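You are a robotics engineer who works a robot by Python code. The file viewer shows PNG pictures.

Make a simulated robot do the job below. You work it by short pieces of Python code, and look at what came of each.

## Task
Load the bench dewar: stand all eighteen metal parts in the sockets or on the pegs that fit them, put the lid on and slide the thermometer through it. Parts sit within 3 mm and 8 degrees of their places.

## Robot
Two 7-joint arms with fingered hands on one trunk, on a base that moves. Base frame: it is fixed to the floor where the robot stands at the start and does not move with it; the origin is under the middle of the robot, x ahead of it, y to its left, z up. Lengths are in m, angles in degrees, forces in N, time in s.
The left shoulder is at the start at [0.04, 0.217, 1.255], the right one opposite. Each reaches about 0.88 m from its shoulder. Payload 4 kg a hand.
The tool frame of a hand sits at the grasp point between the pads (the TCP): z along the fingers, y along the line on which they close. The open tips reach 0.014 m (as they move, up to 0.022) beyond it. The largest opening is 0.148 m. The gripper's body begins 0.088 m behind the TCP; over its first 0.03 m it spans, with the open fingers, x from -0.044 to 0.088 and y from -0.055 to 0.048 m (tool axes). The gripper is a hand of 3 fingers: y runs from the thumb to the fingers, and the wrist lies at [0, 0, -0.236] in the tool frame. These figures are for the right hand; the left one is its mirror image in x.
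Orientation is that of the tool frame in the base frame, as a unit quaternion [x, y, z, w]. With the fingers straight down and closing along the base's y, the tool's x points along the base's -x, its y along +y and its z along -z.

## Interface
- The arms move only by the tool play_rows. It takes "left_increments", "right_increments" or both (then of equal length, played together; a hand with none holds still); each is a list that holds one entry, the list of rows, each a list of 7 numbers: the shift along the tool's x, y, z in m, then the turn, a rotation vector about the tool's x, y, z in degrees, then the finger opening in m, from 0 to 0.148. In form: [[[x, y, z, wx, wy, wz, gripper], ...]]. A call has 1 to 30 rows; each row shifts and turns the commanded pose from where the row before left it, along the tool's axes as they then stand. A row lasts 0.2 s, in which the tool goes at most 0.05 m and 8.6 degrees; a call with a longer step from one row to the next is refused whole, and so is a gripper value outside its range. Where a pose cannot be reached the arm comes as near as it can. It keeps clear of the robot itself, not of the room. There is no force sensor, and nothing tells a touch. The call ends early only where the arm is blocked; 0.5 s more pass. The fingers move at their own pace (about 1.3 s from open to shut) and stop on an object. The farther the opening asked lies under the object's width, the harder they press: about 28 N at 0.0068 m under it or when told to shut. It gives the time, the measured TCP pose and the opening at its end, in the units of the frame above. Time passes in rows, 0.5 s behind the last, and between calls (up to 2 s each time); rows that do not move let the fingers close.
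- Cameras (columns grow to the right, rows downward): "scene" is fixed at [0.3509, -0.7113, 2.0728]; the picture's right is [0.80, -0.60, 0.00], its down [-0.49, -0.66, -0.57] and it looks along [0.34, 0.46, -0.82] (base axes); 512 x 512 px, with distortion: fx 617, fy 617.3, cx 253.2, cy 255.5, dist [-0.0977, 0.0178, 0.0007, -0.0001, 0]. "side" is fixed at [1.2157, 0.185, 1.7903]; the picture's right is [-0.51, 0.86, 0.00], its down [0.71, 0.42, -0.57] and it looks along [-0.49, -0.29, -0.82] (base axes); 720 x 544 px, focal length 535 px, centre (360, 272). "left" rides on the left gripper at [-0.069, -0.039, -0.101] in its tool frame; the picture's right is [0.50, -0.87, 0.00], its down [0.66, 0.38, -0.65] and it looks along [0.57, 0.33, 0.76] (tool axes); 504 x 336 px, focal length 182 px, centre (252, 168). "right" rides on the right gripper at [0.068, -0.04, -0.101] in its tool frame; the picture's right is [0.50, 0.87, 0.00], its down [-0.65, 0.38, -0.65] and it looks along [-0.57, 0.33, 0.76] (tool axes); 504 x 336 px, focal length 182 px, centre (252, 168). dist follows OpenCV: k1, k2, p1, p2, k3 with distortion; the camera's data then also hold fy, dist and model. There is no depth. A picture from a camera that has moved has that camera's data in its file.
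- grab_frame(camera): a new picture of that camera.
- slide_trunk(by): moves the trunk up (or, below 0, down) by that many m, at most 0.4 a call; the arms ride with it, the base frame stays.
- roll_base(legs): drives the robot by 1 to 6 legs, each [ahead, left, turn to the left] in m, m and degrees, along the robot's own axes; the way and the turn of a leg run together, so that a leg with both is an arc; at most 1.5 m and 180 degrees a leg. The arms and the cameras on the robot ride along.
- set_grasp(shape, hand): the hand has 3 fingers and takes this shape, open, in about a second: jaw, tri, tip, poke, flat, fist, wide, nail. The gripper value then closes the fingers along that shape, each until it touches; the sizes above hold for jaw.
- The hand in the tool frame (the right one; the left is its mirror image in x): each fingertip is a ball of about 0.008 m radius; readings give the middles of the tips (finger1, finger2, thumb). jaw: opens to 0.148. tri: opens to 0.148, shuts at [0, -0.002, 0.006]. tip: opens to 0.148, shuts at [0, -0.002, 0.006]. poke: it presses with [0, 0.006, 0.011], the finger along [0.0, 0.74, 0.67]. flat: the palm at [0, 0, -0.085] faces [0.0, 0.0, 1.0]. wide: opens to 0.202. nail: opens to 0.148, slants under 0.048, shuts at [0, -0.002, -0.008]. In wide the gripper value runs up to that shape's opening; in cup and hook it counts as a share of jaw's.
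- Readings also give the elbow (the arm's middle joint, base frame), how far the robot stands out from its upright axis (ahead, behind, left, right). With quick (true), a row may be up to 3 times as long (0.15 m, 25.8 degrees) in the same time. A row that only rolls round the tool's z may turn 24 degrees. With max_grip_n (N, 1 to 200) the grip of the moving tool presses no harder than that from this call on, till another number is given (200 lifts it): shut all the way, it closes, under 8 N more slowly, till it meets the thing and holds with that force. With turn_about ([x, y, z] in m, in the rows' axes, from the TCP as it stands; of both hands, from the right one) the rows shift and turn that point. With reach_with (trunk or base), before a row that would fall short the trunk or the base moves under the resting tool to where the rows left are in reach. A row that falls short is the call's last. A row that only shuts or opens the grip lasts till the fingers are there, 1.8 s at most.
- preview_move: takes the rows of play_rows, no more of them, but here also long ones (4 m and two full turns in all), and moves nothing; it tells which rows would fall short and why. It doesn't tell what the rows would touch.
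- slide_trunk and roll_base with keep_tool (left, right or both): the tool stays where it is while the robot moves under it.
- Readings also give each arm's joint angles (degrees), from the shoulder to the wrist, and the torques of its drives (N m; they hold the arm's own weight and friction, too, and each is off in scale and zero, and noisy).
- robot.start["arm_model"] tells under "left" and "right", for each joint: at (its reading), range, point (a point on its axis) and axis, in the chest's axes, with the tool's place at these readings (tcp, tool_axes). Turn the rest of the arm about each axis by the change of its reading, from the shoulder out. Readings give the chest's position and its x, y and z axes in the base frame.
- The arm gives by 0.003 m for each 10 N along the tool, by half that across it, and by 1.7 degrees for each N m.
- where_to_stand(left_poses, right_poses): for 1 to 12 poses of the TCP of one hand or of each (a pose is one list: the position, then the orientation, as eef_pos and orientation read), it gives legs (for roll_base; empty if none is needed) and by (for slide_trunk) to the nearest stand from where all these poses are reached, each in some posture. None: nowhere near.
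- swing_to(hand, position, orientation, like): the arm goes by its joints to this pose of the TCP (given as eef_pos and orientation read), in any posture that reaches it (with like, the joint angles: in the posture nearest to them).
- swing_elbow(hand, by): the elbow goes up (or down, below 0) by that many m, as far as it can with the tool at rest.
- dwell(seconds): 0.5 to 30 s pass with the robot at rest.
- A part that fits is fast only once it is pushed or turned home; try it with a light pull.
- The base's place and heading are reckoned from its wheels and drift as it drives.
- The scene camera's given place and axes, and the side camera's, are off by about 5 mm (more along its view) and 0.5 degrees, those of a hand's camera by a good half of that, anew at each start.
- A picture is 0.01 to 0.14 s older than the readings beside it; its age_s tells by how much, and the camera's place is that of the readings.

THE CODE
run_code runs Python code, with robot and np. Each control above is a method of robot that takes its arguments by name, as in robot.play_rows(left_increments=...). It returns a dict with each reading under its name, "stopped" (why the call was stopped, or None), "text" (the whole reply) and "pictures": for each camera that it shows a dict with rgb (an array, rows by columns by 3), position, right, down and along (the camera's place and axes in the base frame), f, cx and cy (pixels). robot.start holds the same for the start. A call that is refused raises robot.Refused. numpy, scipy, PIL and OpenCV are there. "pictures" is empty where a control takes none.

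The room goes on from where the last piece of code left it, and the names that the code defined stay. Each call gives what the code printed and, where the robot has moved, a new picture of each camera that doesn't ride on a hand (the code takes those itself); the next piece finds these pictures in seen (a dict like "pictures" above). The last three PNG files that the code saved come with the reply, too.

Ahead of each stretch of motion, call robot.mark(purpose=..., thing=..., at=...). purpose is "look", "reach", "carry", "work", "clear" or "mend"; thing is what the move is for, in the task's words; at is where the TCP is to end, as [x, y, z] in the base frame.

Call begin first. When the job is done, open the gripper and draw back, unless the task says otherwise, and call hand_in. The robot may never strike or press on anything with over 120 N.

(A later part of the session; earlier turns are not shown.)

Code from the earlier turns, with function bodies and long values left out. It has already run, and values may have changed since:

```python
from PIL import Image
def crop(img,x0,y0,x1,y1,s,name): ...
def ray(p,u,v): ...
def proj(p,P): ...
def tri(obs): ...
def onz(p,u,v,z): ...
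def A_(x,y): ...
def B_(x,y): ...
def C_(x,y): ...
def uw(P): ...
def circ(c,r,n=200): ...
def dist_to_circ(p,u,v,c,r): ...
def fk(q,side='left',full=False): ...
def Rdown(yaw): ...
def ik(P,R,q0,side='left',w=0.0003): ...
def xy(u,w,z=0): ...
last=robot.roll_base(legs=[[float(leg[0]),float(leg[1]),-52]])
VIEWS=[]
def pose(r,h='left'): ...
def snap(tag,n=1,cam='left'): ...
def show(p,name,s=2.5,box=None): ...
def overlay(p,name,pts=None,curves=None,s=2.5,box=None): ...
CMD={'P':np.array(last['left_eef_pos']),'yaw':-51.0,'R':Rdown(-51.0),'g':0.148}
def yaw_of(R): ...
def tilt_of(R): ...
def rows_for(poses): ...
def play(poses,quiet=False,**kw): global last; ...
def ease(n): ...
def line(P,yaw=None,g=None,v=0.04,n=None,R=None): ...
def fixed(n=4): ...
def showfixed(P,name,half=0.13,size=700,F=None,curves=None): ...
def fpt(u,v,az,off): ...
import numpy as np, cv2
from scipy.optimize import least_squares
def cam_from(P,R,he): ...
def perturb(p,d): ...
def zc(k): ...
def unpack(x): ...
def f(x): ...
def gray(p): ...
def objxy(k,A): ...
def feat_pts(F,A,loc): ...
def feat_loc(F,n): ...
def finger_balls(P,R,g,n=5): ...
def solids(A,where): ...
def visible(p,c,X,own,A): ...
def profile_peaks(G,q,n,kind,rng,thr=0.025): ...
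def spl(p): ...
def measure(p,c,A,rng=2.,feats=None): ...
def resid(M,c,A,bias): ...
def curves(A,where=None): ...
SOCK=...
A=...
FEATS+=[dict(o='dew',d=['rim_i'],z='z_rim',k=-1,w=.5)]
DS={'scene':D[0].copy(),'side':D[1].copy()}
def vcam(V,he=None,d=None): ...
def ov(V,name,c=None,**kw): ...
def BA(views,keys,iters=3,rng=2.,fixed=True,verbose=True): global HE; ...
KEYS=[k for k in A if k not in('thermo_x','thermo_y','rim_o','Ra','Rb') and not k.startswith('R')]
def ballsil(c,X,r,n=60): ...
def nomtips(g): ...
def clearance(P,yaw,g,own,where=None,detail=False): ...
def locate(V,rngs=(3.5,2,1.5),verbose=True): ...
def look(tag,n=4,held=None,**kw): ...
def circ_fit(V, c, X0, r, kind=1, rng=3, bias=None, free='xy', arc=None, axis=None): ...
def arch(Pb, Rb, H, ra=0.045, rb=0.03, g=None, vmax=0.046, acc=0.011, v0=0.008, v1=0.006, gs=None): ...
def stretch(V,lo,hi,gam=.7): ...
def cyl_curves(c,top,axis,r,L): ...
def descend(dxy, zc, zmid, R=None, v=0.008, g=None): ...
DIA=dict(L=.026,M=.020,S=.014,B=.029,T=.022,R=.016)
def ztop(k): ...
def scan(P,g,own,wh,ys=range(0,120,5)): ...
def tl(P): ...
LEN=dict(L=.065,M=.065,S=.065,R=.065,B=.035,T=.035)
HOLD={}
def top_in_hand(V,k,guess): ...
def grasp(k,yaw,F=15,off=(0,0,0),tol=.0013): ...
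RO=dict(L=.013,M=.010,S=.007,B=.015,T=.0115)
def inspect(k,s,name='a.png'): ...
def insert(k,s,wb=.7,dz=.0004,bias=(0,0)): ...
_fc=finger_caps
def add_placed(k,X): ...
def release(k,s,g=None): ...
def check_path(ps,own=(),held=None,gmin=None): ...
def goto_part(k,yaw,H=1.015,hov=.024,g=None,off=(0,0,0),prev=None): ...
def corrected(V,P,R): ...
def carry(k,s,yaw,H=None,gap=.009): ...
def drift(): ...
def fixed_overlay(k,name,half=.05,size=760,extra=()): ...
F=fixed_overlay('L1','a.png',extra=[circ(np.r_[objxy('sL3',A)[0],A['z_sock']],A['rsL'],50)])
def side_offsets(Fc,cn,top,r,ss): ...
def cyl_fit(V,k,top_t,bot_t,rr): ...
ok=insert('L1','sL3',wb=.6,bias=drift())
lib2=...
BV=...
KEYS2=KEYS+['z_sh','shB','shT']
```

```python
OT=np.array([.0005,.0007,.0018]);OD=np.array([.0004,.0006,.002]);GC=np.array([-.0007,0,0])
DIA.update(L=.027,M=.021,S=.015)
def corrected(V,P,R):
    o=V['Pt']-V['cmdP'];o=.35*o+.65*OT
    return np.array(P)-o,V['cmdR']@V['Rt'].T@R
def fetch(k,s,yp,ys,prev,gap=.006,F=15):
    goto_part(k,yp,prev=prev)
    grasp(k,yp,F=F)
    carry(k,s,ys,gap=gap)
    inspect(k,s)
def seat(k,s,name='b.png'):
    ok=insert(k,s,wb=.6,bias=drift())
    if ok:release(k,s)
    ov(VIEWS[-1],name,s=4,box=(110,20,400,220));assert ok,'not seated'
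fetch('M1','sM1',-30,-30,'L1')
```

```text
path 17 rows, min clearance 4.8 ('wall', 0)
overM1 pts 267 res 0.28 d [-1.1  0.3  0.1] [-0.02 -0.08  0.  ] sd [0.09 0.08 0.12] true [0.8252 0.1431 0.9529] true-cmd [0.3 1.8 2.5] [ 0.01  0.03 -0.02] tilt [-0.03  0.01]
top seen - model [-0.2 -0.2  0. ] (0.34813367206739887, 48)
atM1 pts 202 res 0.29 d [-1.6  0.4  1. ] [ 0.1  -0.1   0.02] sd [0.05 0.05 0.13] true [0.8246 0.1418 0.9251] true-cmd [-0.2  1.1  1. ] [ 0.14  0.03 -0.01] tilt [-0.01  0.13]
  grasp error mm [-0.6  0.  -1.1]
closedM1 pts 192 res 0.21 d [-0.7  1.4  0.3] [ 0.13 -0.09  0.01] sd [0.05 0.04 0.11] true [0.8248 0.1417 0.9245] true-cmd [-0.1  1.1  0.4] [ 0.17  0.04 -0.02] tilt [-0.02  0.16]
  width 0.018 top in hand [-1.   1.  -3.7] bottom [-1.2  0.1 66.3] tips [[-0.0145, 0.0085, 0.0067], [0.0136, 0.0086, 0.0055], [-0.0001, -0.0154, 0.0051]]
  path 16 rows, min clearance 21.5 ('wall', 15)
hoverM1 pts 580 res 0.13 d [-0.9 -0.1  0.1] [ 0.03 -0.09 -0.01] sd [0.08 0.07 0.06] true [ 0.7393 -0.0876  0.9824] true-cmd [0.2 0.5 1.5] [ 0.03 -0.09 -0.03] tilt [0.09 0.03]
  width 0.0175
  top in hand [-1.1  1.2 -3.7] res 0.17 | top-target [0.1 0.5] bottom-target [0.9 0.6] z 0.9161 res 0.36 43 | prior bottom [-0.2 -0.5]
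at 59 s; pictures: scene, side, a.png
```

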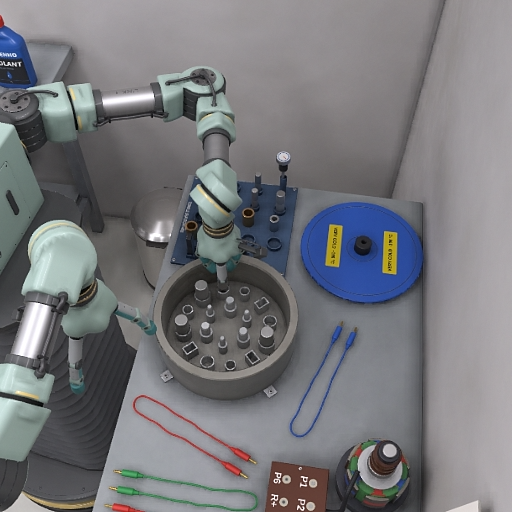

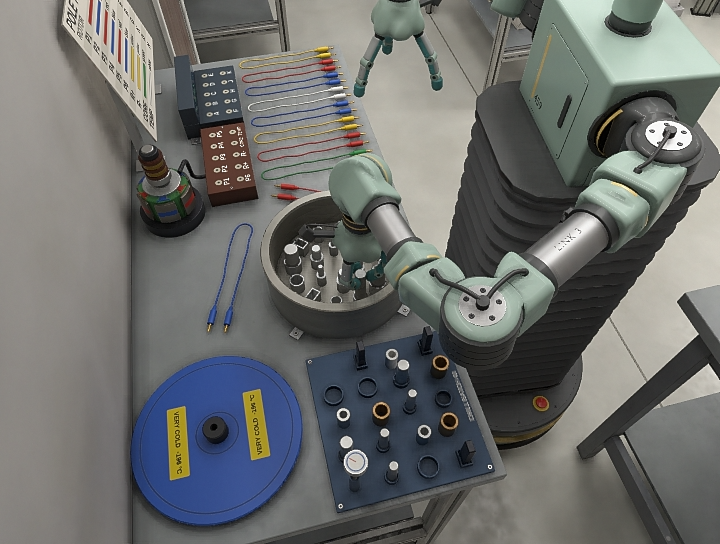

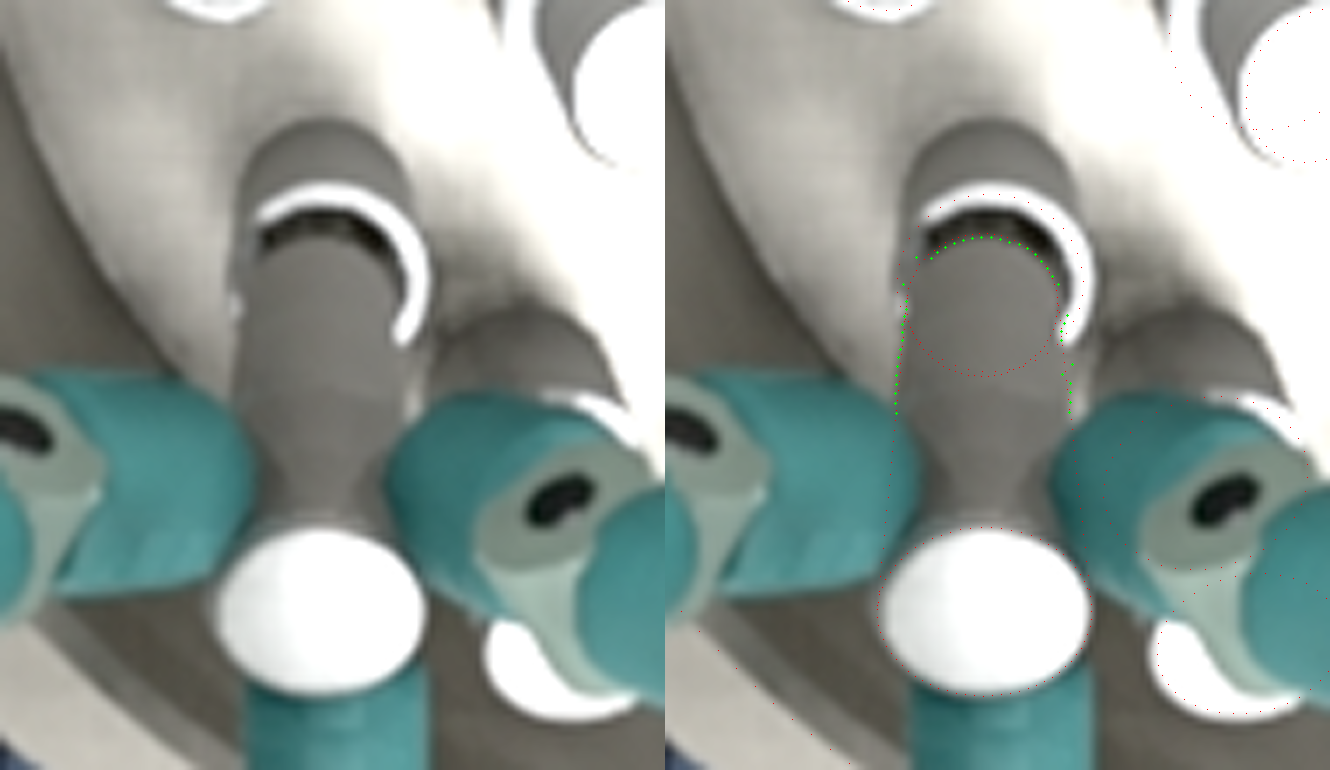

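```python
GC=np.array([-.0009,.0005,0])
seat('M1','sM1')
fetch('M2','sM2',-20,0,'M1')
```

```text
inM1 pts 541 res 0.16 d [-0.3  1.1  0.1] [-0.01 -0.07 -0.02] sd [0.05 0.04 0.05] true [ 0.7388 -0.0869  0.9476] true-cmd [0.4 1.9 2.4] [-0.01 -0.07 -0.04] tilt [ 0.07 -0.01]
  corr [-0.7 -0.6] top-target [-0.3  1.3] z 0.9513 moved in hand 0.2 res 0.17 width 0.0175
relM1 pts 524 res 0.17 d [-0.3  1.2  0.1] [ 0.04 -0.08 -0.01] sd [0.05 0.04 0.05] true [ 0.7389 -0.087   0.9473] true-cmd [0.5 1.7 2.1] [ 0.04 -0.08 -0.03] tilt [0.08 0.04]
RELEASED M1 top off mm [-0.7  0.8] res 0.18 free z 0.9509 grip 0.0268
  path 12 rows, min clearance 5.7 ('wall', 0)
overM2 pts 266 res 0.21 d [0.2 0.1 0. ] [ 0.    0.05 -0.  ] sd [0.1  0.09 0.1 ] true [0.8315 0.059  0.9514] true-cmd [-0.6  1.7  1. ] [ 0.14  0.14 -0.04] tilt [-0.14  0.14]
top seen - model [-0.1 -0.1  0. ] (0.22347149944019545, 48)
atM2 pts 197 res 0.23 d [-1.   0.6  0.3] [-0.03  0.25  0.09] sd [0.1  0.09 0.17] true [0.8332 0.0575 0.9269] true-cmd [0.8 0.6 2.3] [0.2  0.44 0.03] tilt [-0.35  0.1 ]
  grasp error mm [ 0.7 -0.4  0.7]
closedM2 pts 189 res 0.23 d [-0.3  1.2  0.6] [0.   0.3  0.11] sd [0.13 0.09 0.18] true [0.8334 0.0576 0.9263] true-cmd [1.1 0.7 1.6] [0.23 0.49 0.05] tilt [-0.39  0.13]
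  width 0.0166 top in hand [ 0.2  1.  -1.9] bottom [-0.4  0.5 68.1] tips [[-0.0152, 0.0086, 0.006], [0.0142, 0.0078, 0.006], [0.0002, -0.0146, 0.0062]]
  path 19 rows, min clearance 15.7 ('held-T1', 0)
hoverM2 pts 389 res 0.1 d [ 0.7 -0.2  0.3] [-0.24 -0.02 -0.01] sd [0.11 0.1  0.16] true [ 0.6154 -0.2161  0.9847] true-cmd [1.2 0.6 2.1] [-0.13  0.09  0.11] tilt [-0.09 -0.13]
  width 0.0171
  top in hand [-0.1  1.2 -1.9] res 0.14 | top-target [0.9 0.5] bottom-target [ 1.5 -1. ] z 0.9167 res 0.35 39 | prior bottom [ 1.  -0.4]
at 73 s; pictures: scene, side, b.png, a.png
```

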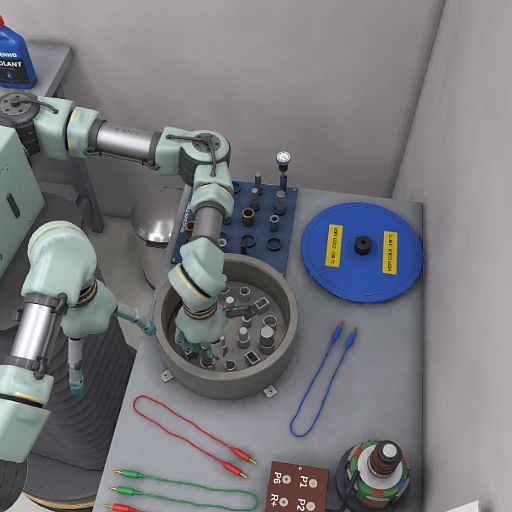

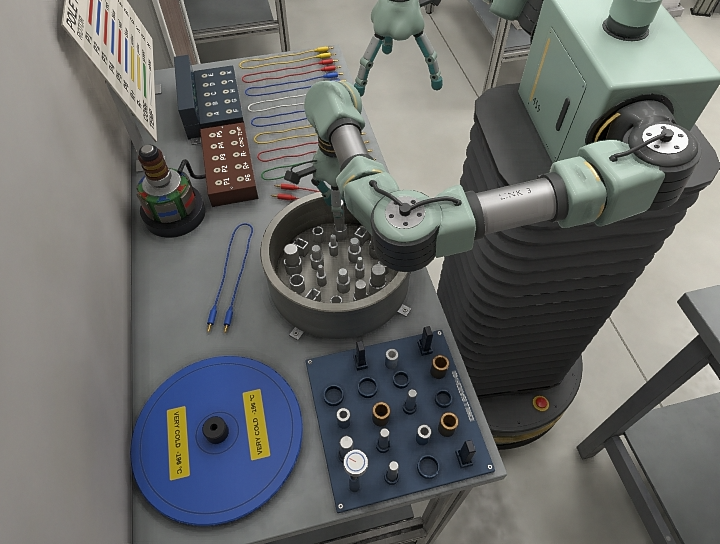

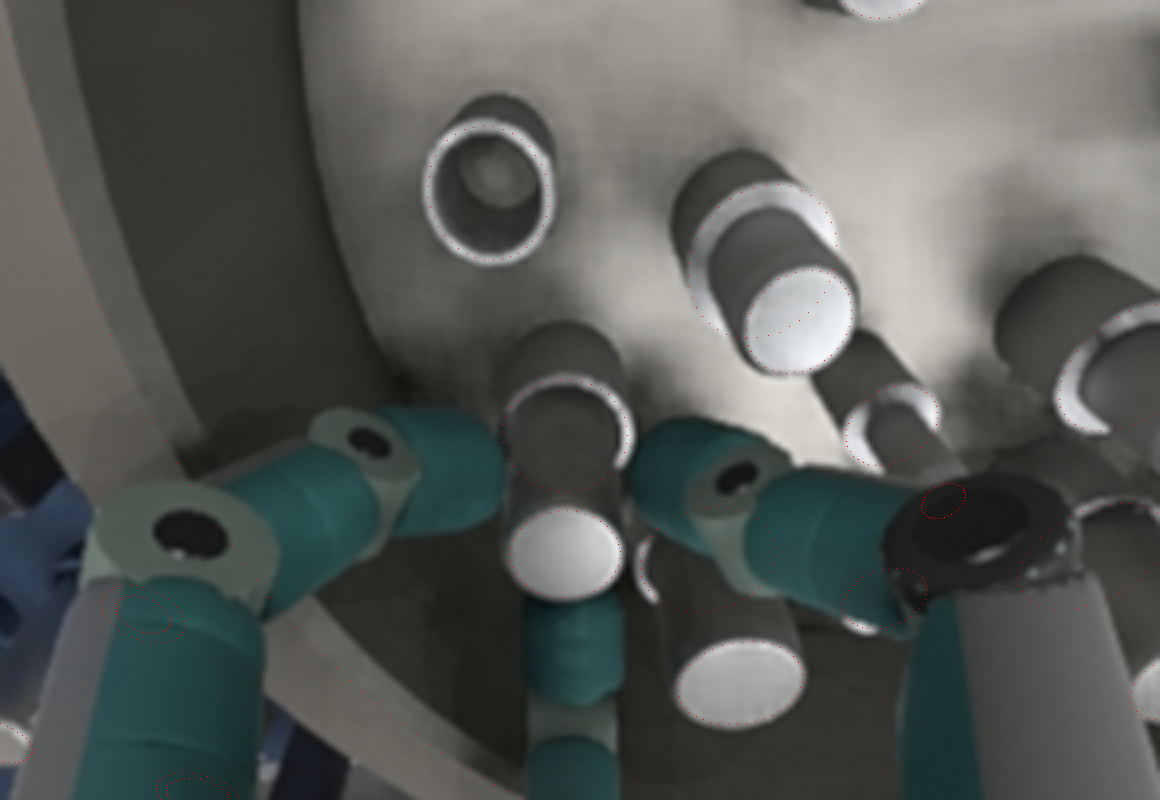

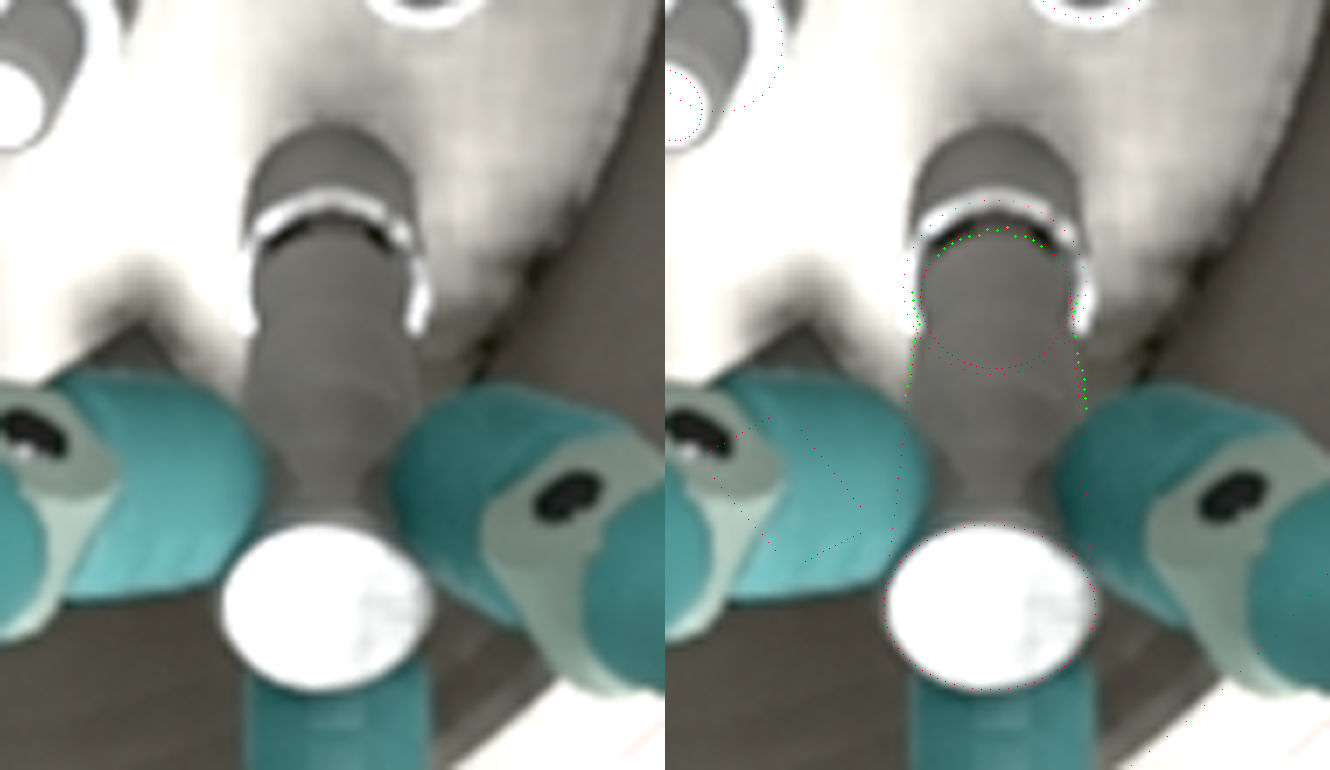

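```python
seat('M2','sM2')
fetch('S1','sS1',15,30,'M2',F=12)
```

```text
inM2 pts 316 res 0.08 d [-0.3 -0.8 -0.9] [-0.19 -0.04 -0.01] sd [0.05 0.06 0.11] true [ 0.6148 -0.216   0.9493] true-cmd [1.2 0.2 3. ] [-0.07  0.07  0.11] tilt [-0.07 -0.07]
  corr [-0.7  0.4] top-target [0.  0.4] z 0.9512 moved in hand 0.2 res 0.14 width 0.0172
relM2 pts 322 res 0.08 d [-0.3 -0.7 -0.9] [-0.24 -0.07  0.08] sd [0.05 0.07 0.11] true [ 0.6146 -0.2164  0.9491] true-cmd [ 1.1 -0.2  2.8] [-0.13  0.04  0.08] tilt [-0.04 -0.13]
RELEASED M2 top off mm [-0.5 -0.1] res 0.16 free z 0.9495 grip 0.0269
  path 17 rows, min clearance 3.7 ('wall', 0)
overS1 pts 318 res 0.19 d [0.4 0.2 0.9] [-0.13 -0.01 -0.09] sd [0.07 0.07 0.12] true [0.8707 0.0959 0.9525] true-cmd [0.6 0.7 2.1] [-0.17  0.33  0.08] tilt [-0.33 -0.17]
top seen - model [-0.  -0.3  0. ] (0.42239877362729755, 48)
atS1 pts 237 res 0.2 d [-0.2 -0.1  1. ] [-0.15  0.08  0.07] sd [0.04 0.06 0.1 ] true [0.8708 0.0957 0.9266] true-cmd [0.6 0.8 2.3] [-0.13  0.11  0.19] tilt [ 0.13 -0.01]
  grasp error mm [0.1 0.1 0.3]
closedS1 pts 214 res 0.21 d [-0.2 -0.1  0.9] [-0.14  0.06  0.05] sd [0.04 0.06 0.1 ] true [0.8709 0.0956 0.9261] true-cmd [0.8 0.7 1.8] [-0.12  0.09  0.17] tilt [0.15 0.  ]
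  width 0.0148 top in hand [ 1.2  0.2 -2.1] bottom [-0.5  0.6 67.9] tips [[-0.0115, 0.0068, 0.0048], [0.0117, 0.0069, 0.0055], [-0.0001, -0.014, 0.0044]]
  path 17 rows, min clearance 23.6 ('wall', 16)
hoverS1 pts 414 res 0.11 d [-0.5 -0.8  0.1] [-0.01 -0.16  0.04] sd [0.1  0.07 0.16] true [ 0.6487 -0.0887  0.9841] true-cmd [0.8 0.2 1.7] [ 0.01  0.2  -0.05] tilt [-0.2   0.01]
  width 0.014
  top in hand [ 0.9  0.2 -2.2] res 0.15 | top-target [-0.  -0.8] bottom-target [ 0.5 -2. ] z 0.9163 res 0.4 44 | prior bottom [0.8 0.2]
at 88 s; pictures: scene, side, b.png, a.png
```

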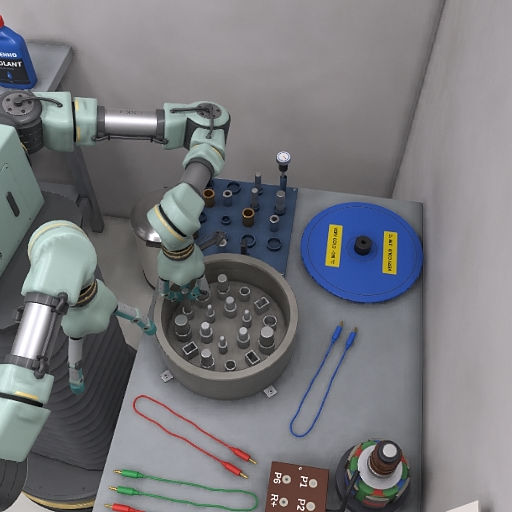

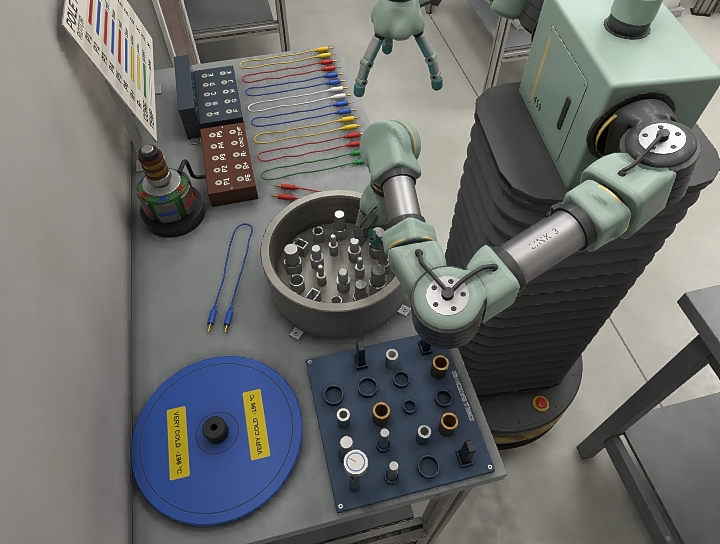

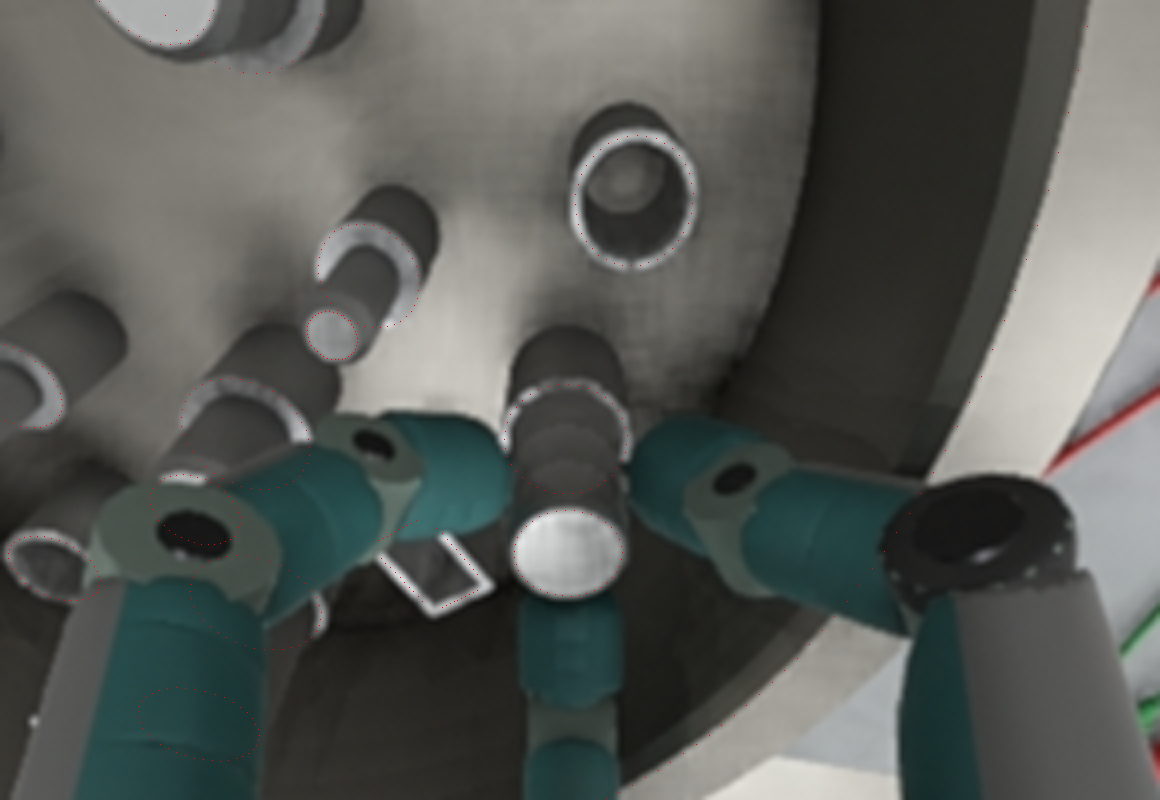

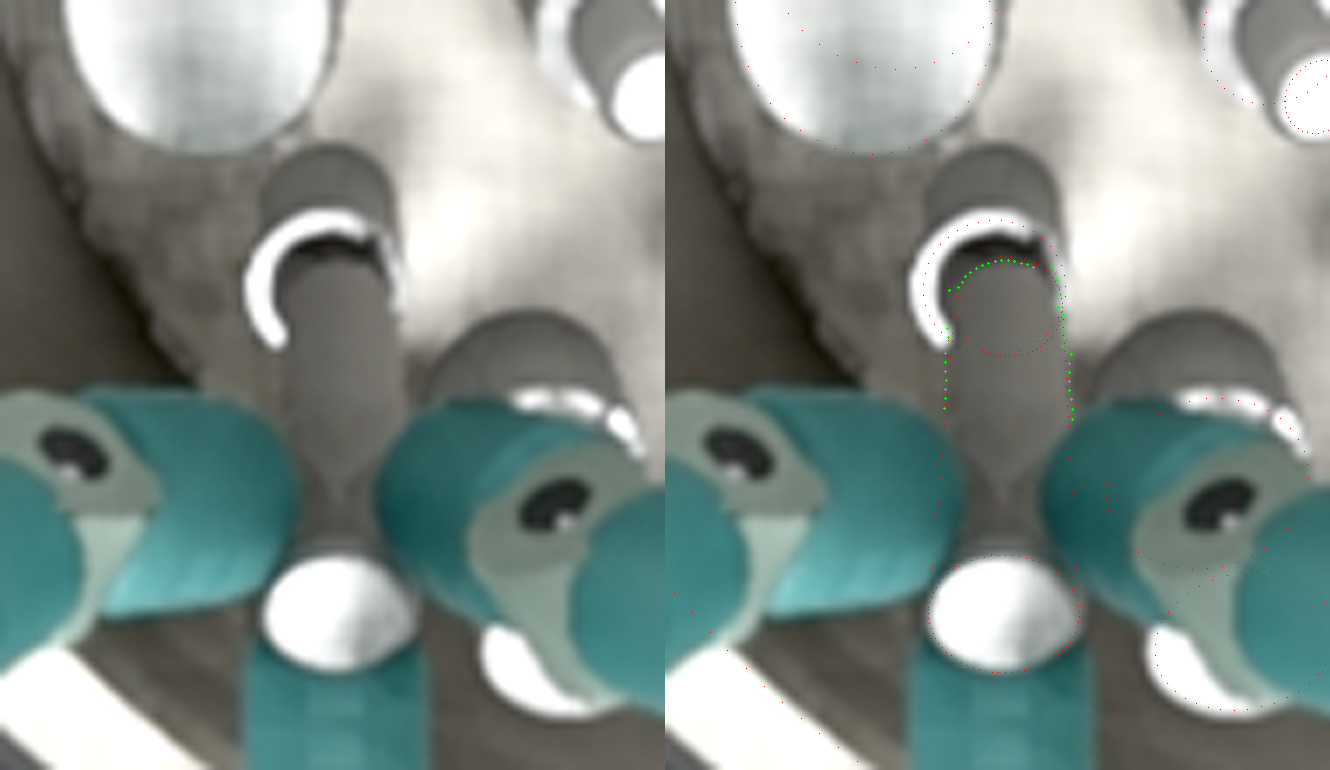

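```python
RO.update(L=.0138,M=.0108,S=.0078)
def seat(k,s,name='b.png',wb=.7):
    ok=insert(k,s,wb=wb,bias=drift())
    if ok:release(k,s)
    ov(VIEWS[-1],name,s=4,box=(110,20,400,220));assert ok,'not seated'
seat('S1','sS1')
F=fixed(6);ims=[]
tx,ty=1.0362,.0852
cs=[circ([tx,ty,1.000],.018,50),circ([tx,ty,.988],.018,50),circ([tx,ty,.968],.0095,30),circ([tx,ty,.930],.007,30),circ([tx,ty,.858],.007,30)]
for cn in('scene','side'):
    p=perturb(F[cn],DS[cn]);p['rgb']=F[cn]['rgb'];p['rgbf']=np.clip((F[cn]['rgbf']-10)/200,0,1)**.8*255
    P=np.array([tx,ty,.94]);q=proj(p,P)[0];d=(P-p['position'])@p['along'];h=int(.075/d*p['f']);x0,y0=int(q[0]-h),int(q[1]-h)
    ims.append(cv2.resize(overlay(p,None,curves=cs,s=760/(2*h),box=(x0,y0,x0+2*h,y0+2*h)),(760,760)))
Image.fromarray(np.hstack(ims)).save('a.png')
```

```text
inS1 pts 379 res 0.13 d [-0.7  0.2 -0.6] [-0.05 -0.14 -0.07] sd [0.06 0.05 0.12] true [ 0.6481 -0.0874  0.9479] true-cmd [0.3 0.2 1.4] [-0.03  0.22 -0.05] tilt [-0.22 -0.03]
  corr [-0.1  1.4] top-target [-0.7  0.6] z 0.9501 moved in hand 0.1 res 0.16 width 0.014
relS1 pts 377 res 0.13 d [-0.7  0.2 -0.6] [ 0.03 -0.14  0.05] sd [0.06 0.05 0.11] true [ 0.6484 -0.0872  0.9477] true-cmd [0.5 0.4 1.2] [-0.06  0.19 -0.04] tilt [-0.19 -0.06]
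RELEASED S1 top off mm [-0.6  0.2] res 0.19 free z 0.9482 grip 0.0184
at 91 s; pictures: scene, side, b.png, a.png
```

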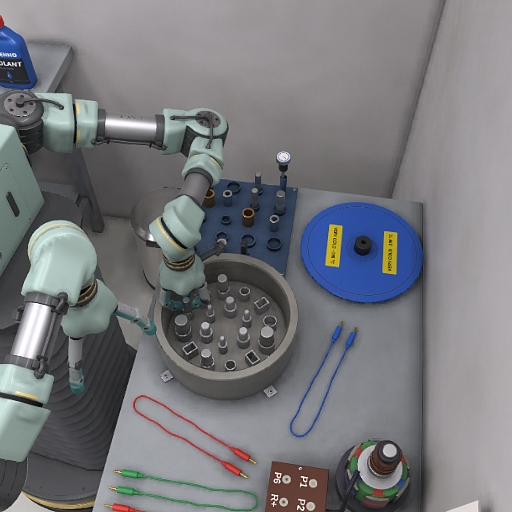

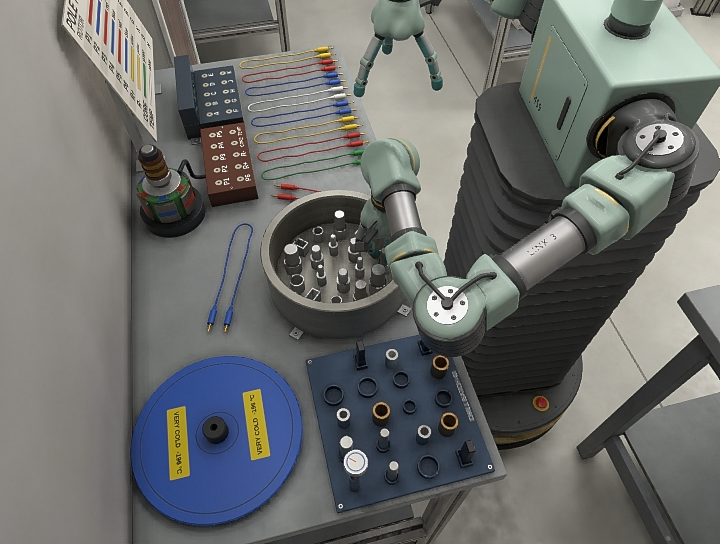

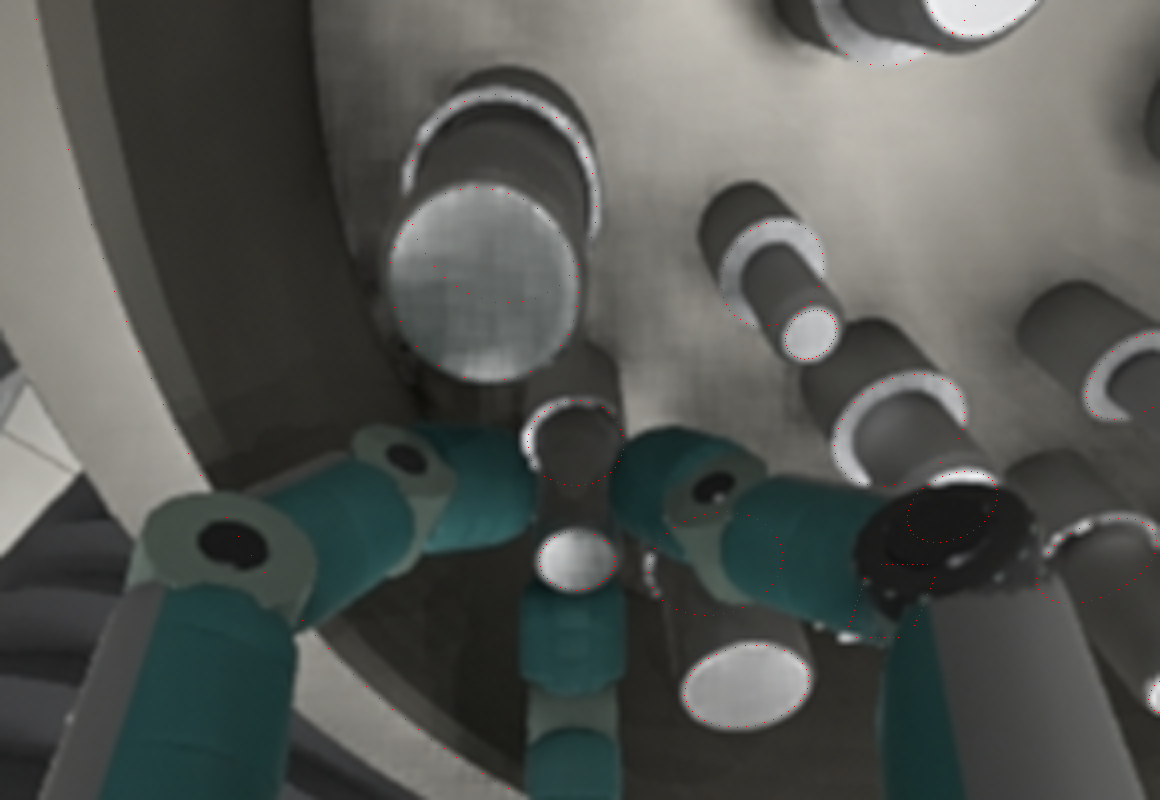

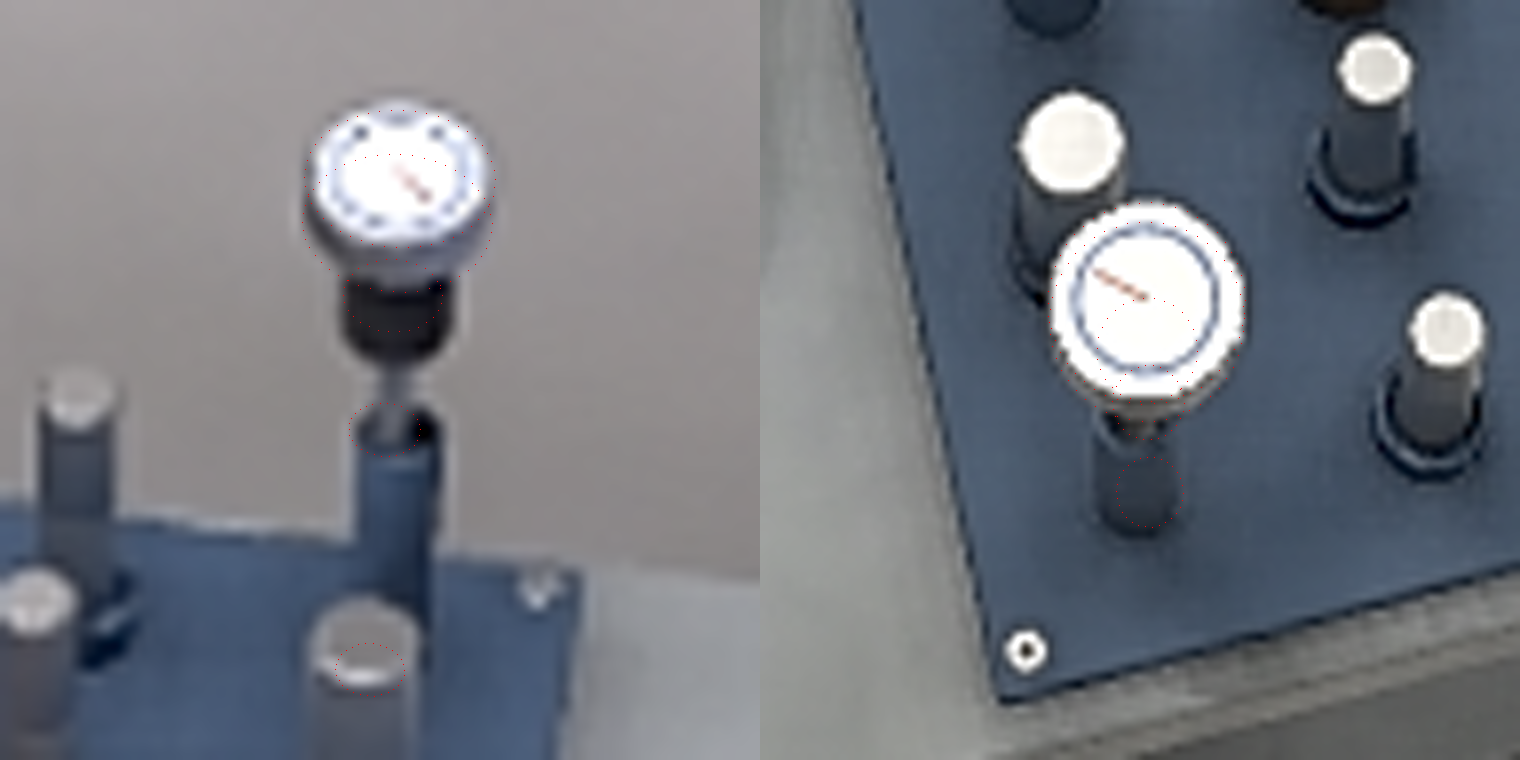

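```python
lib2=lib2.replace("A['thermo_y'],.02,.985,1.0)","A['thermo_y'],.019,.985,1.003)").replace("A['thermo_y'],.01,.86,.985)","A['thermo_y'],.012,.86,.985)")
exec(lib2);finger_caps=_fc
DIA.update(S=.0175)
CMD['g']=.024
fetch('S2','sS2',55,30,'S1',F=12)
```

```text
path 16 rows, min clearance 5.3 ('wall', 0)
overS2 pts 183 res 0.18 d [ 0.1  0.4 -0.2] [-0.12 -0.07  0.09] sd [0.1  0.14 0.19] true [0.955  0.0891 0.9529] true-cmd [0.4 0.8 2.5] [-0.02  0.24  0.02] tilt [-0.24 -0.02]
top seen - model [-0.  -0.1  0. ] (0.1814549752202771, 48)
atS2 pts 138 res 0.22 d [ 0.5  0.1 -0.6] [ 0.01 -0.1   0.12] sd [0.15 0.09 0.2 ] true [0.9556 0.0889 0.9275] true-cmd [1.  0.6 3.4] [0.04 0.48 0.06] tilt [-0.31  0.05]
  grasp error mm [ 0.5 -0.1  1.3]
closedS2 pts 100 res 0.23 d [0.6 0.7 0.6] [-0.04 -0.1   0.15] sd [0.11 0.08 0.16] true [0.9558 0.0889 0.9269] true-cmd [1.2 0.7 2.7] [-0.02  0.47  0.09] tilt [-0.31 -0.  ]
  width 0.0134 top in hand [ 1.5  0.5 -1.3] bottom [-0.7  0.9 68.7] tips [[-0.0115, 0.006, 0.0049], [0.0118, 0.0072, 0.0048], [0.0006, -0.0129, 0.0049]]
  path 21 rows, min clearance 14.6 ('thermo', 0)
hoverS2 pts 390 res 0.12 d [ 1.  -0.7  0.2] [-0.29 -0.16 -0.01] sd [0.11 0.09 0.16] true [ 0.6505 -0.2496  0.9855] true-cmd [1.3 0.5 2.3] [-0.43 -0.08  0.01] tilt [ 0.08 -0.43]
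  width 0.0143
  top in hand [ 1.8  0.4 -1.3] res 0.1 | top-target [-0.2 -1.1] bottom-target [ 1.  -1.7] z 0.9168 res 0.24 41 | prior bottom [1.8 0.1]
at 104 s; pictures: scene, side, a.png
```

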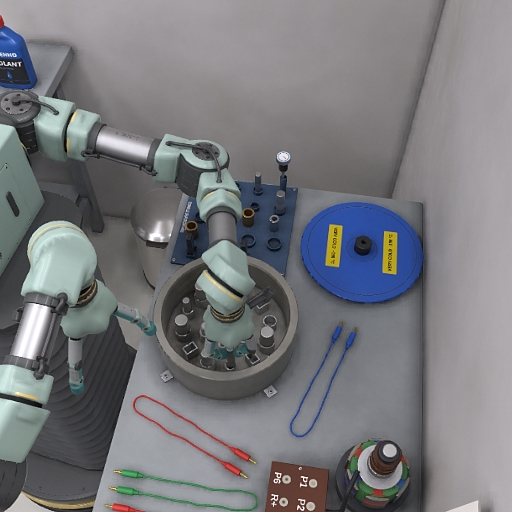

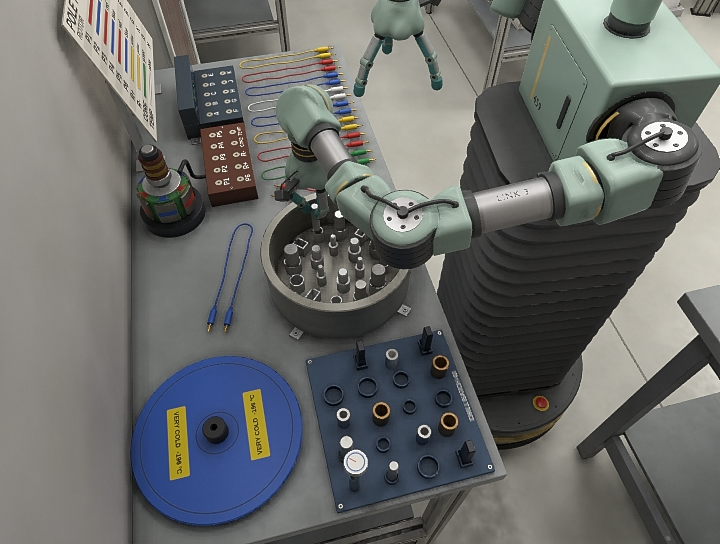

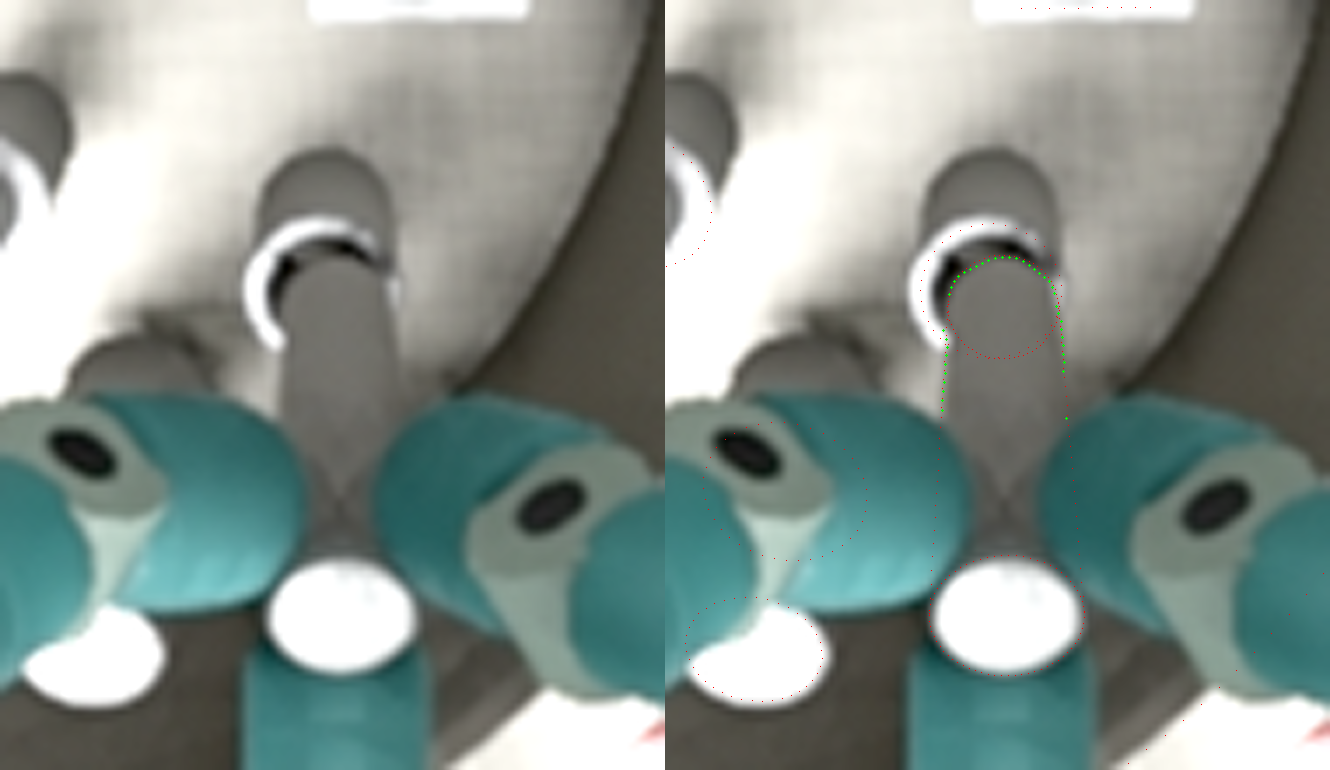

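```python
def lift_fix():
    dz=.006-np.mean(np.array(last['left_fingertips'])[:,2]);dz=float(np.clip(dz,0,.0015))
    HOLD['top'][2]-=dz;HOLD['bot0'][2]-=dz;print('  lift',round(dz*1e3,1))
lift_fix();inspect('S2','sS2')
def fetch(k,s,yp,ys,prev,gap=.006,F=15):
    goto_part(k,yp,prev=prev)
    V=grasp(k,yp,F=F);lift_fix();HOLD['top'],X=top_in_hand(V,k,HOLD['top'])
    carry(k,s,ys,gap=gap)
    inspect(k,s)
seat('S2','sS2')
fetch('S3','sS3',103,60,'S2',F=12)
```

```text
lift 1.1
  top in hand [ 1.1 -0.1 -2.4] res 0.14 | top-target [ 0.6 -1.1] bottom-target [ 1.4 -1.7] z 0.9179 res 0.25 42 | prior bottom [1.8 0.1]
inS2 pts 384 res 0.13 d [0.4 0.9 1.1] [-0.23 -0.09  0.05] sd [0.06 0.05 0.11] true [ 0.6489 -0.2478  0.9485] true-cmd [0.3 0.8 2.8] [-0.23 -0.09  0.07] tilt [ 0.09 -0.23]
  corr [-0.6  1.4] top-target [-0.9  0.6] z 0.9509 moved in hand 0.0 res 0.15 width 0.0143
relS2 pts 363 res 0.15 d [0.2 0.9 1.1] [-0.28 -0.12 -0.06] sd [0.06 0.06 0.12] true [ 0.6485 -0.2479  0.9489] true-cmd [-0.1  0.7  3.2] [-0.28 -0.12 -0.04] tilt [ 0.12 -0.28]
RELEASED S2 top off mm [-1.1  0.7] res 0.11 free z 0.9497 grip 0.0237
  path 20 rows, min clearance 5.7 ('wall', 0)
overS3 pts 235 res 0.16 d [ 0.7 -0.   0.3] [-0.05 -0.21  0.06] sd [0.13 0.19 0.22] true [0.9937 0.1297 0.9527] true-cmd [0.3 2.8 2.3] [-0.09  0.11 -0.27] tilt [-0.11 -0.09]
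top seen - model [0.1 0.3 0. ] (0.38104180061367415, 37)
atS3 pts 270 res 0.21 d [-0.7 -0.  -0.3] [-0.01 -0.05  0.01] sd [0.11 0.15 0.17] true [0.9944 0.1275 0.927 ] true-cmd [0.8 1.1 2.8] [-0.1   0.35  0.05] tilt [-0.27 -0.04]
  grasp error mm [ 0.4 -0.4  0.8]
closedS3 pts 267 res 0.22 d [ 0.7  0.4 -1. ] [-0.05 -0.03  0.03] sd [0.15 0.16 0.18] true [0.9947 0.1276 0.9262] true-cmd [1.1 1.2 1.9] [-0.14  0.37  0.07] tilt [-0.29 -0.08]
  width 0.0134 top in hand [ 1.6  1.6 -2. ] bottom [-1.3  0.7 68. ] tips [[-0.0109, 0.0057, 0.0052], [0.0136, 0.0072, 0.0045], [0.0004, -0.0114, 0.0047]]
  lift 1.2
  path 18 rows, min clearance 20.4 ('thermo', 0)
hoverS3 pts 231 res 0.11 d [ 0.  -0.3  1. ] [-0.07 -0.02  0.01] sd [0.15 0.19 0.31] true [ 0.777  -0.1213  0.983 ] true-cmd [1.8 1.3 1.7] [-0.07 -0.02 -0.09] tilt [ 0.02 -0.07]
  width 0.0133
  top in hand [ 1.1  1.3 -3.2] res 0.48 | top-target [ 0.4 -0.2] bottom-target [2.4 0.6] z 0.9163 res 0.24 34 | prior bottom [2.1 1.4]
at 119 s; pictures: scene, side, b.png, a.png
```

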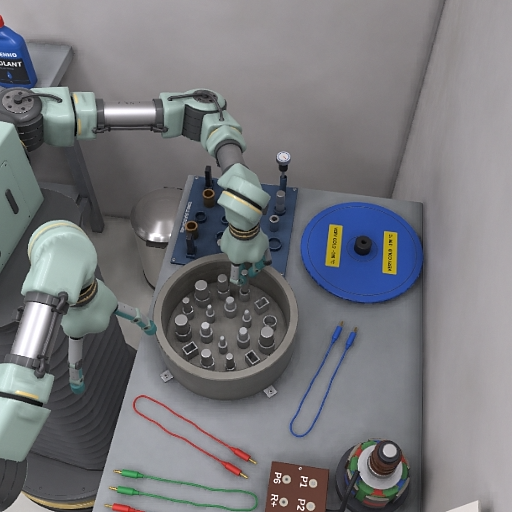

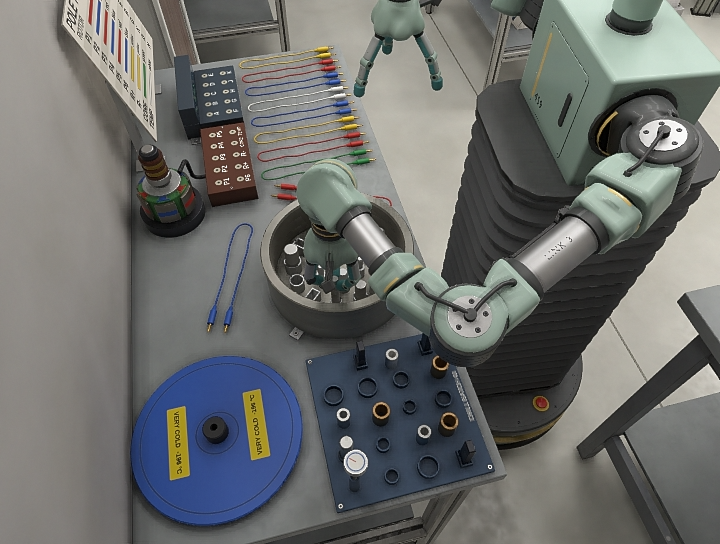

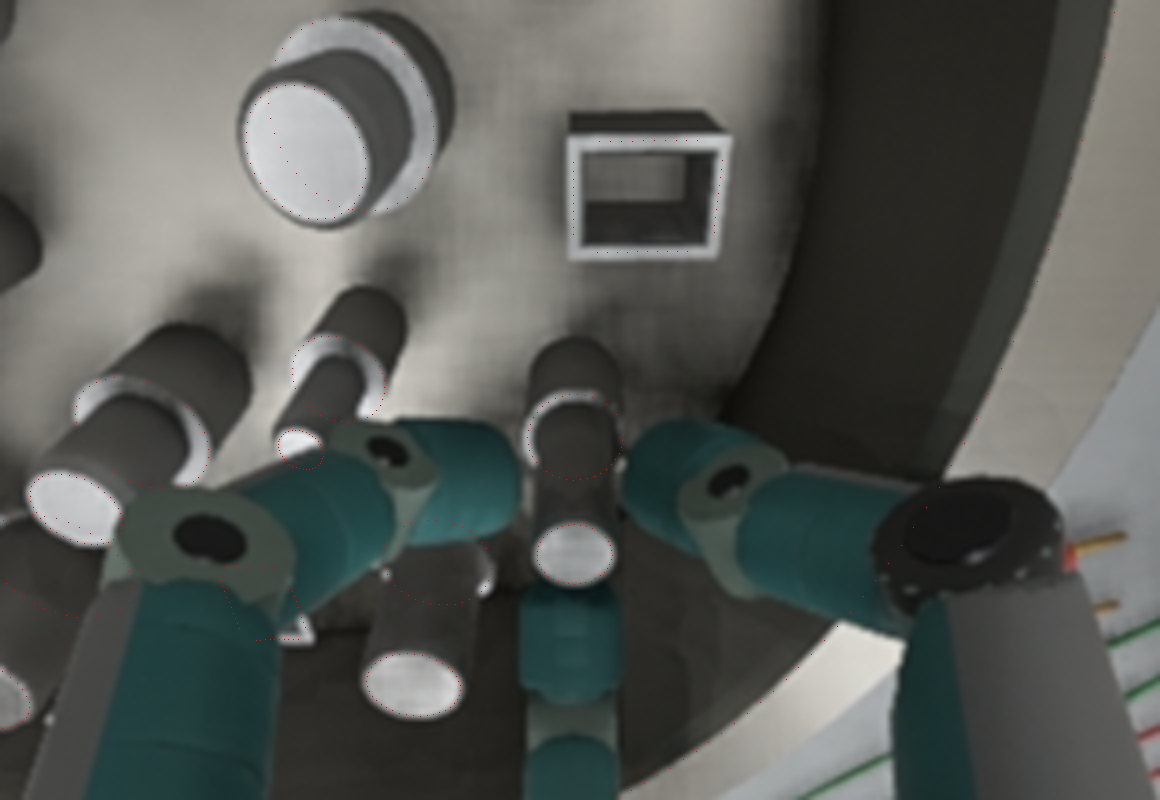

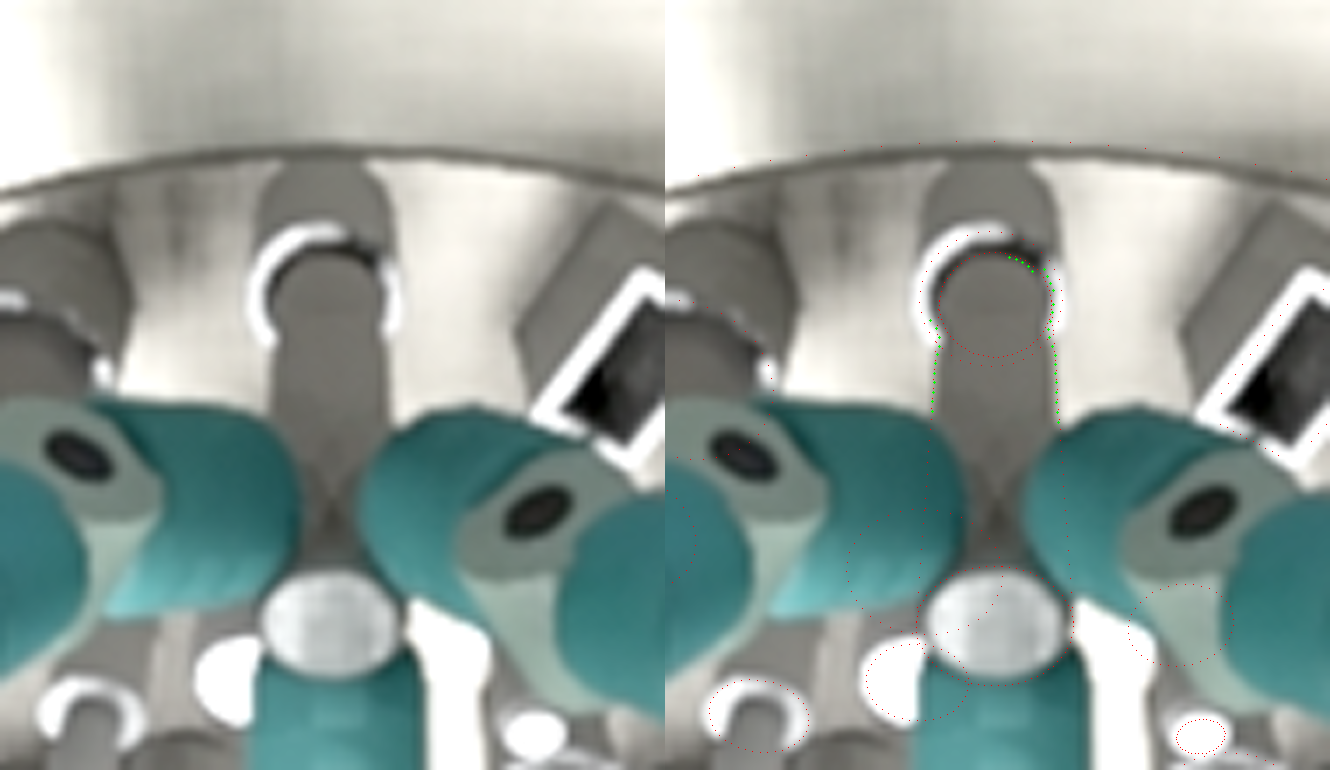

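```python
OT=np.array([.0006,.0008,.0024]);OD=np.array([.0005,.0007,.0022])
seat('S3','sS3',wb=.8)
goto_part('M3',-42,prev='S3')
ov(VIEWS[-1],'a.png',s=3,box=(20,0,480,280))
print(clearance(np.r_[objxy('M3',A)[0],.926],-42,.032,['M3']))
F=showfixed(CMD['P']+[0,0,.03],'c.png',half=.11)
```

```text
inS3 pts 233 res 0.1 d [-1.1  0.3 -0.5] [-0.01 -0.04 -0.03] sd [0.18 0.16 0.24] true [ 0.7757 -0.1223  0.948 ] true-cmd [1.6 0.4 2.5] [-0.01 -0.04 -0.13] tilt [ 0.04 -0.01]
  corr [-1.2 -0.1] top-target [-0.5 -1.2] z 0.9512 moved in hand 0.5 res 0.49 width 0.0134
relS3 pts 235 res 0.11 d [-1.   0.3 -0.4] [-0.02 -0.05 -0.03] sd [0.2  0.15 0.24] true [ 0.7756 -0.1225  0.9482] true-cmd [1.5 0.2 2.7] [-0.02 -0.05 -0.13] tilt [ 0.05 -0.02]
RELEASED S3 top off mm [-0.2 -0.7] res 0.23 free z 0.9473 grip 0.0221
  path 20 rows, min clearance 6.7 ('wall', 0)
overM3 pts 250 res 0.16 d [-0.5  0.6  0.9] [-0.04  0.01  0.02] sd [0.1  0.12 0.28] true [1.0004 0.046  0.9519] true-cmd [1.2 1.5 2.1] [-0.02  0.37 -0.07] tilt [-0.37 -0.02]
(np.float64(0.017235473475511097), 'thermo')
at 127 s; pictures: scene, side, b.png, a.png, c.png
```

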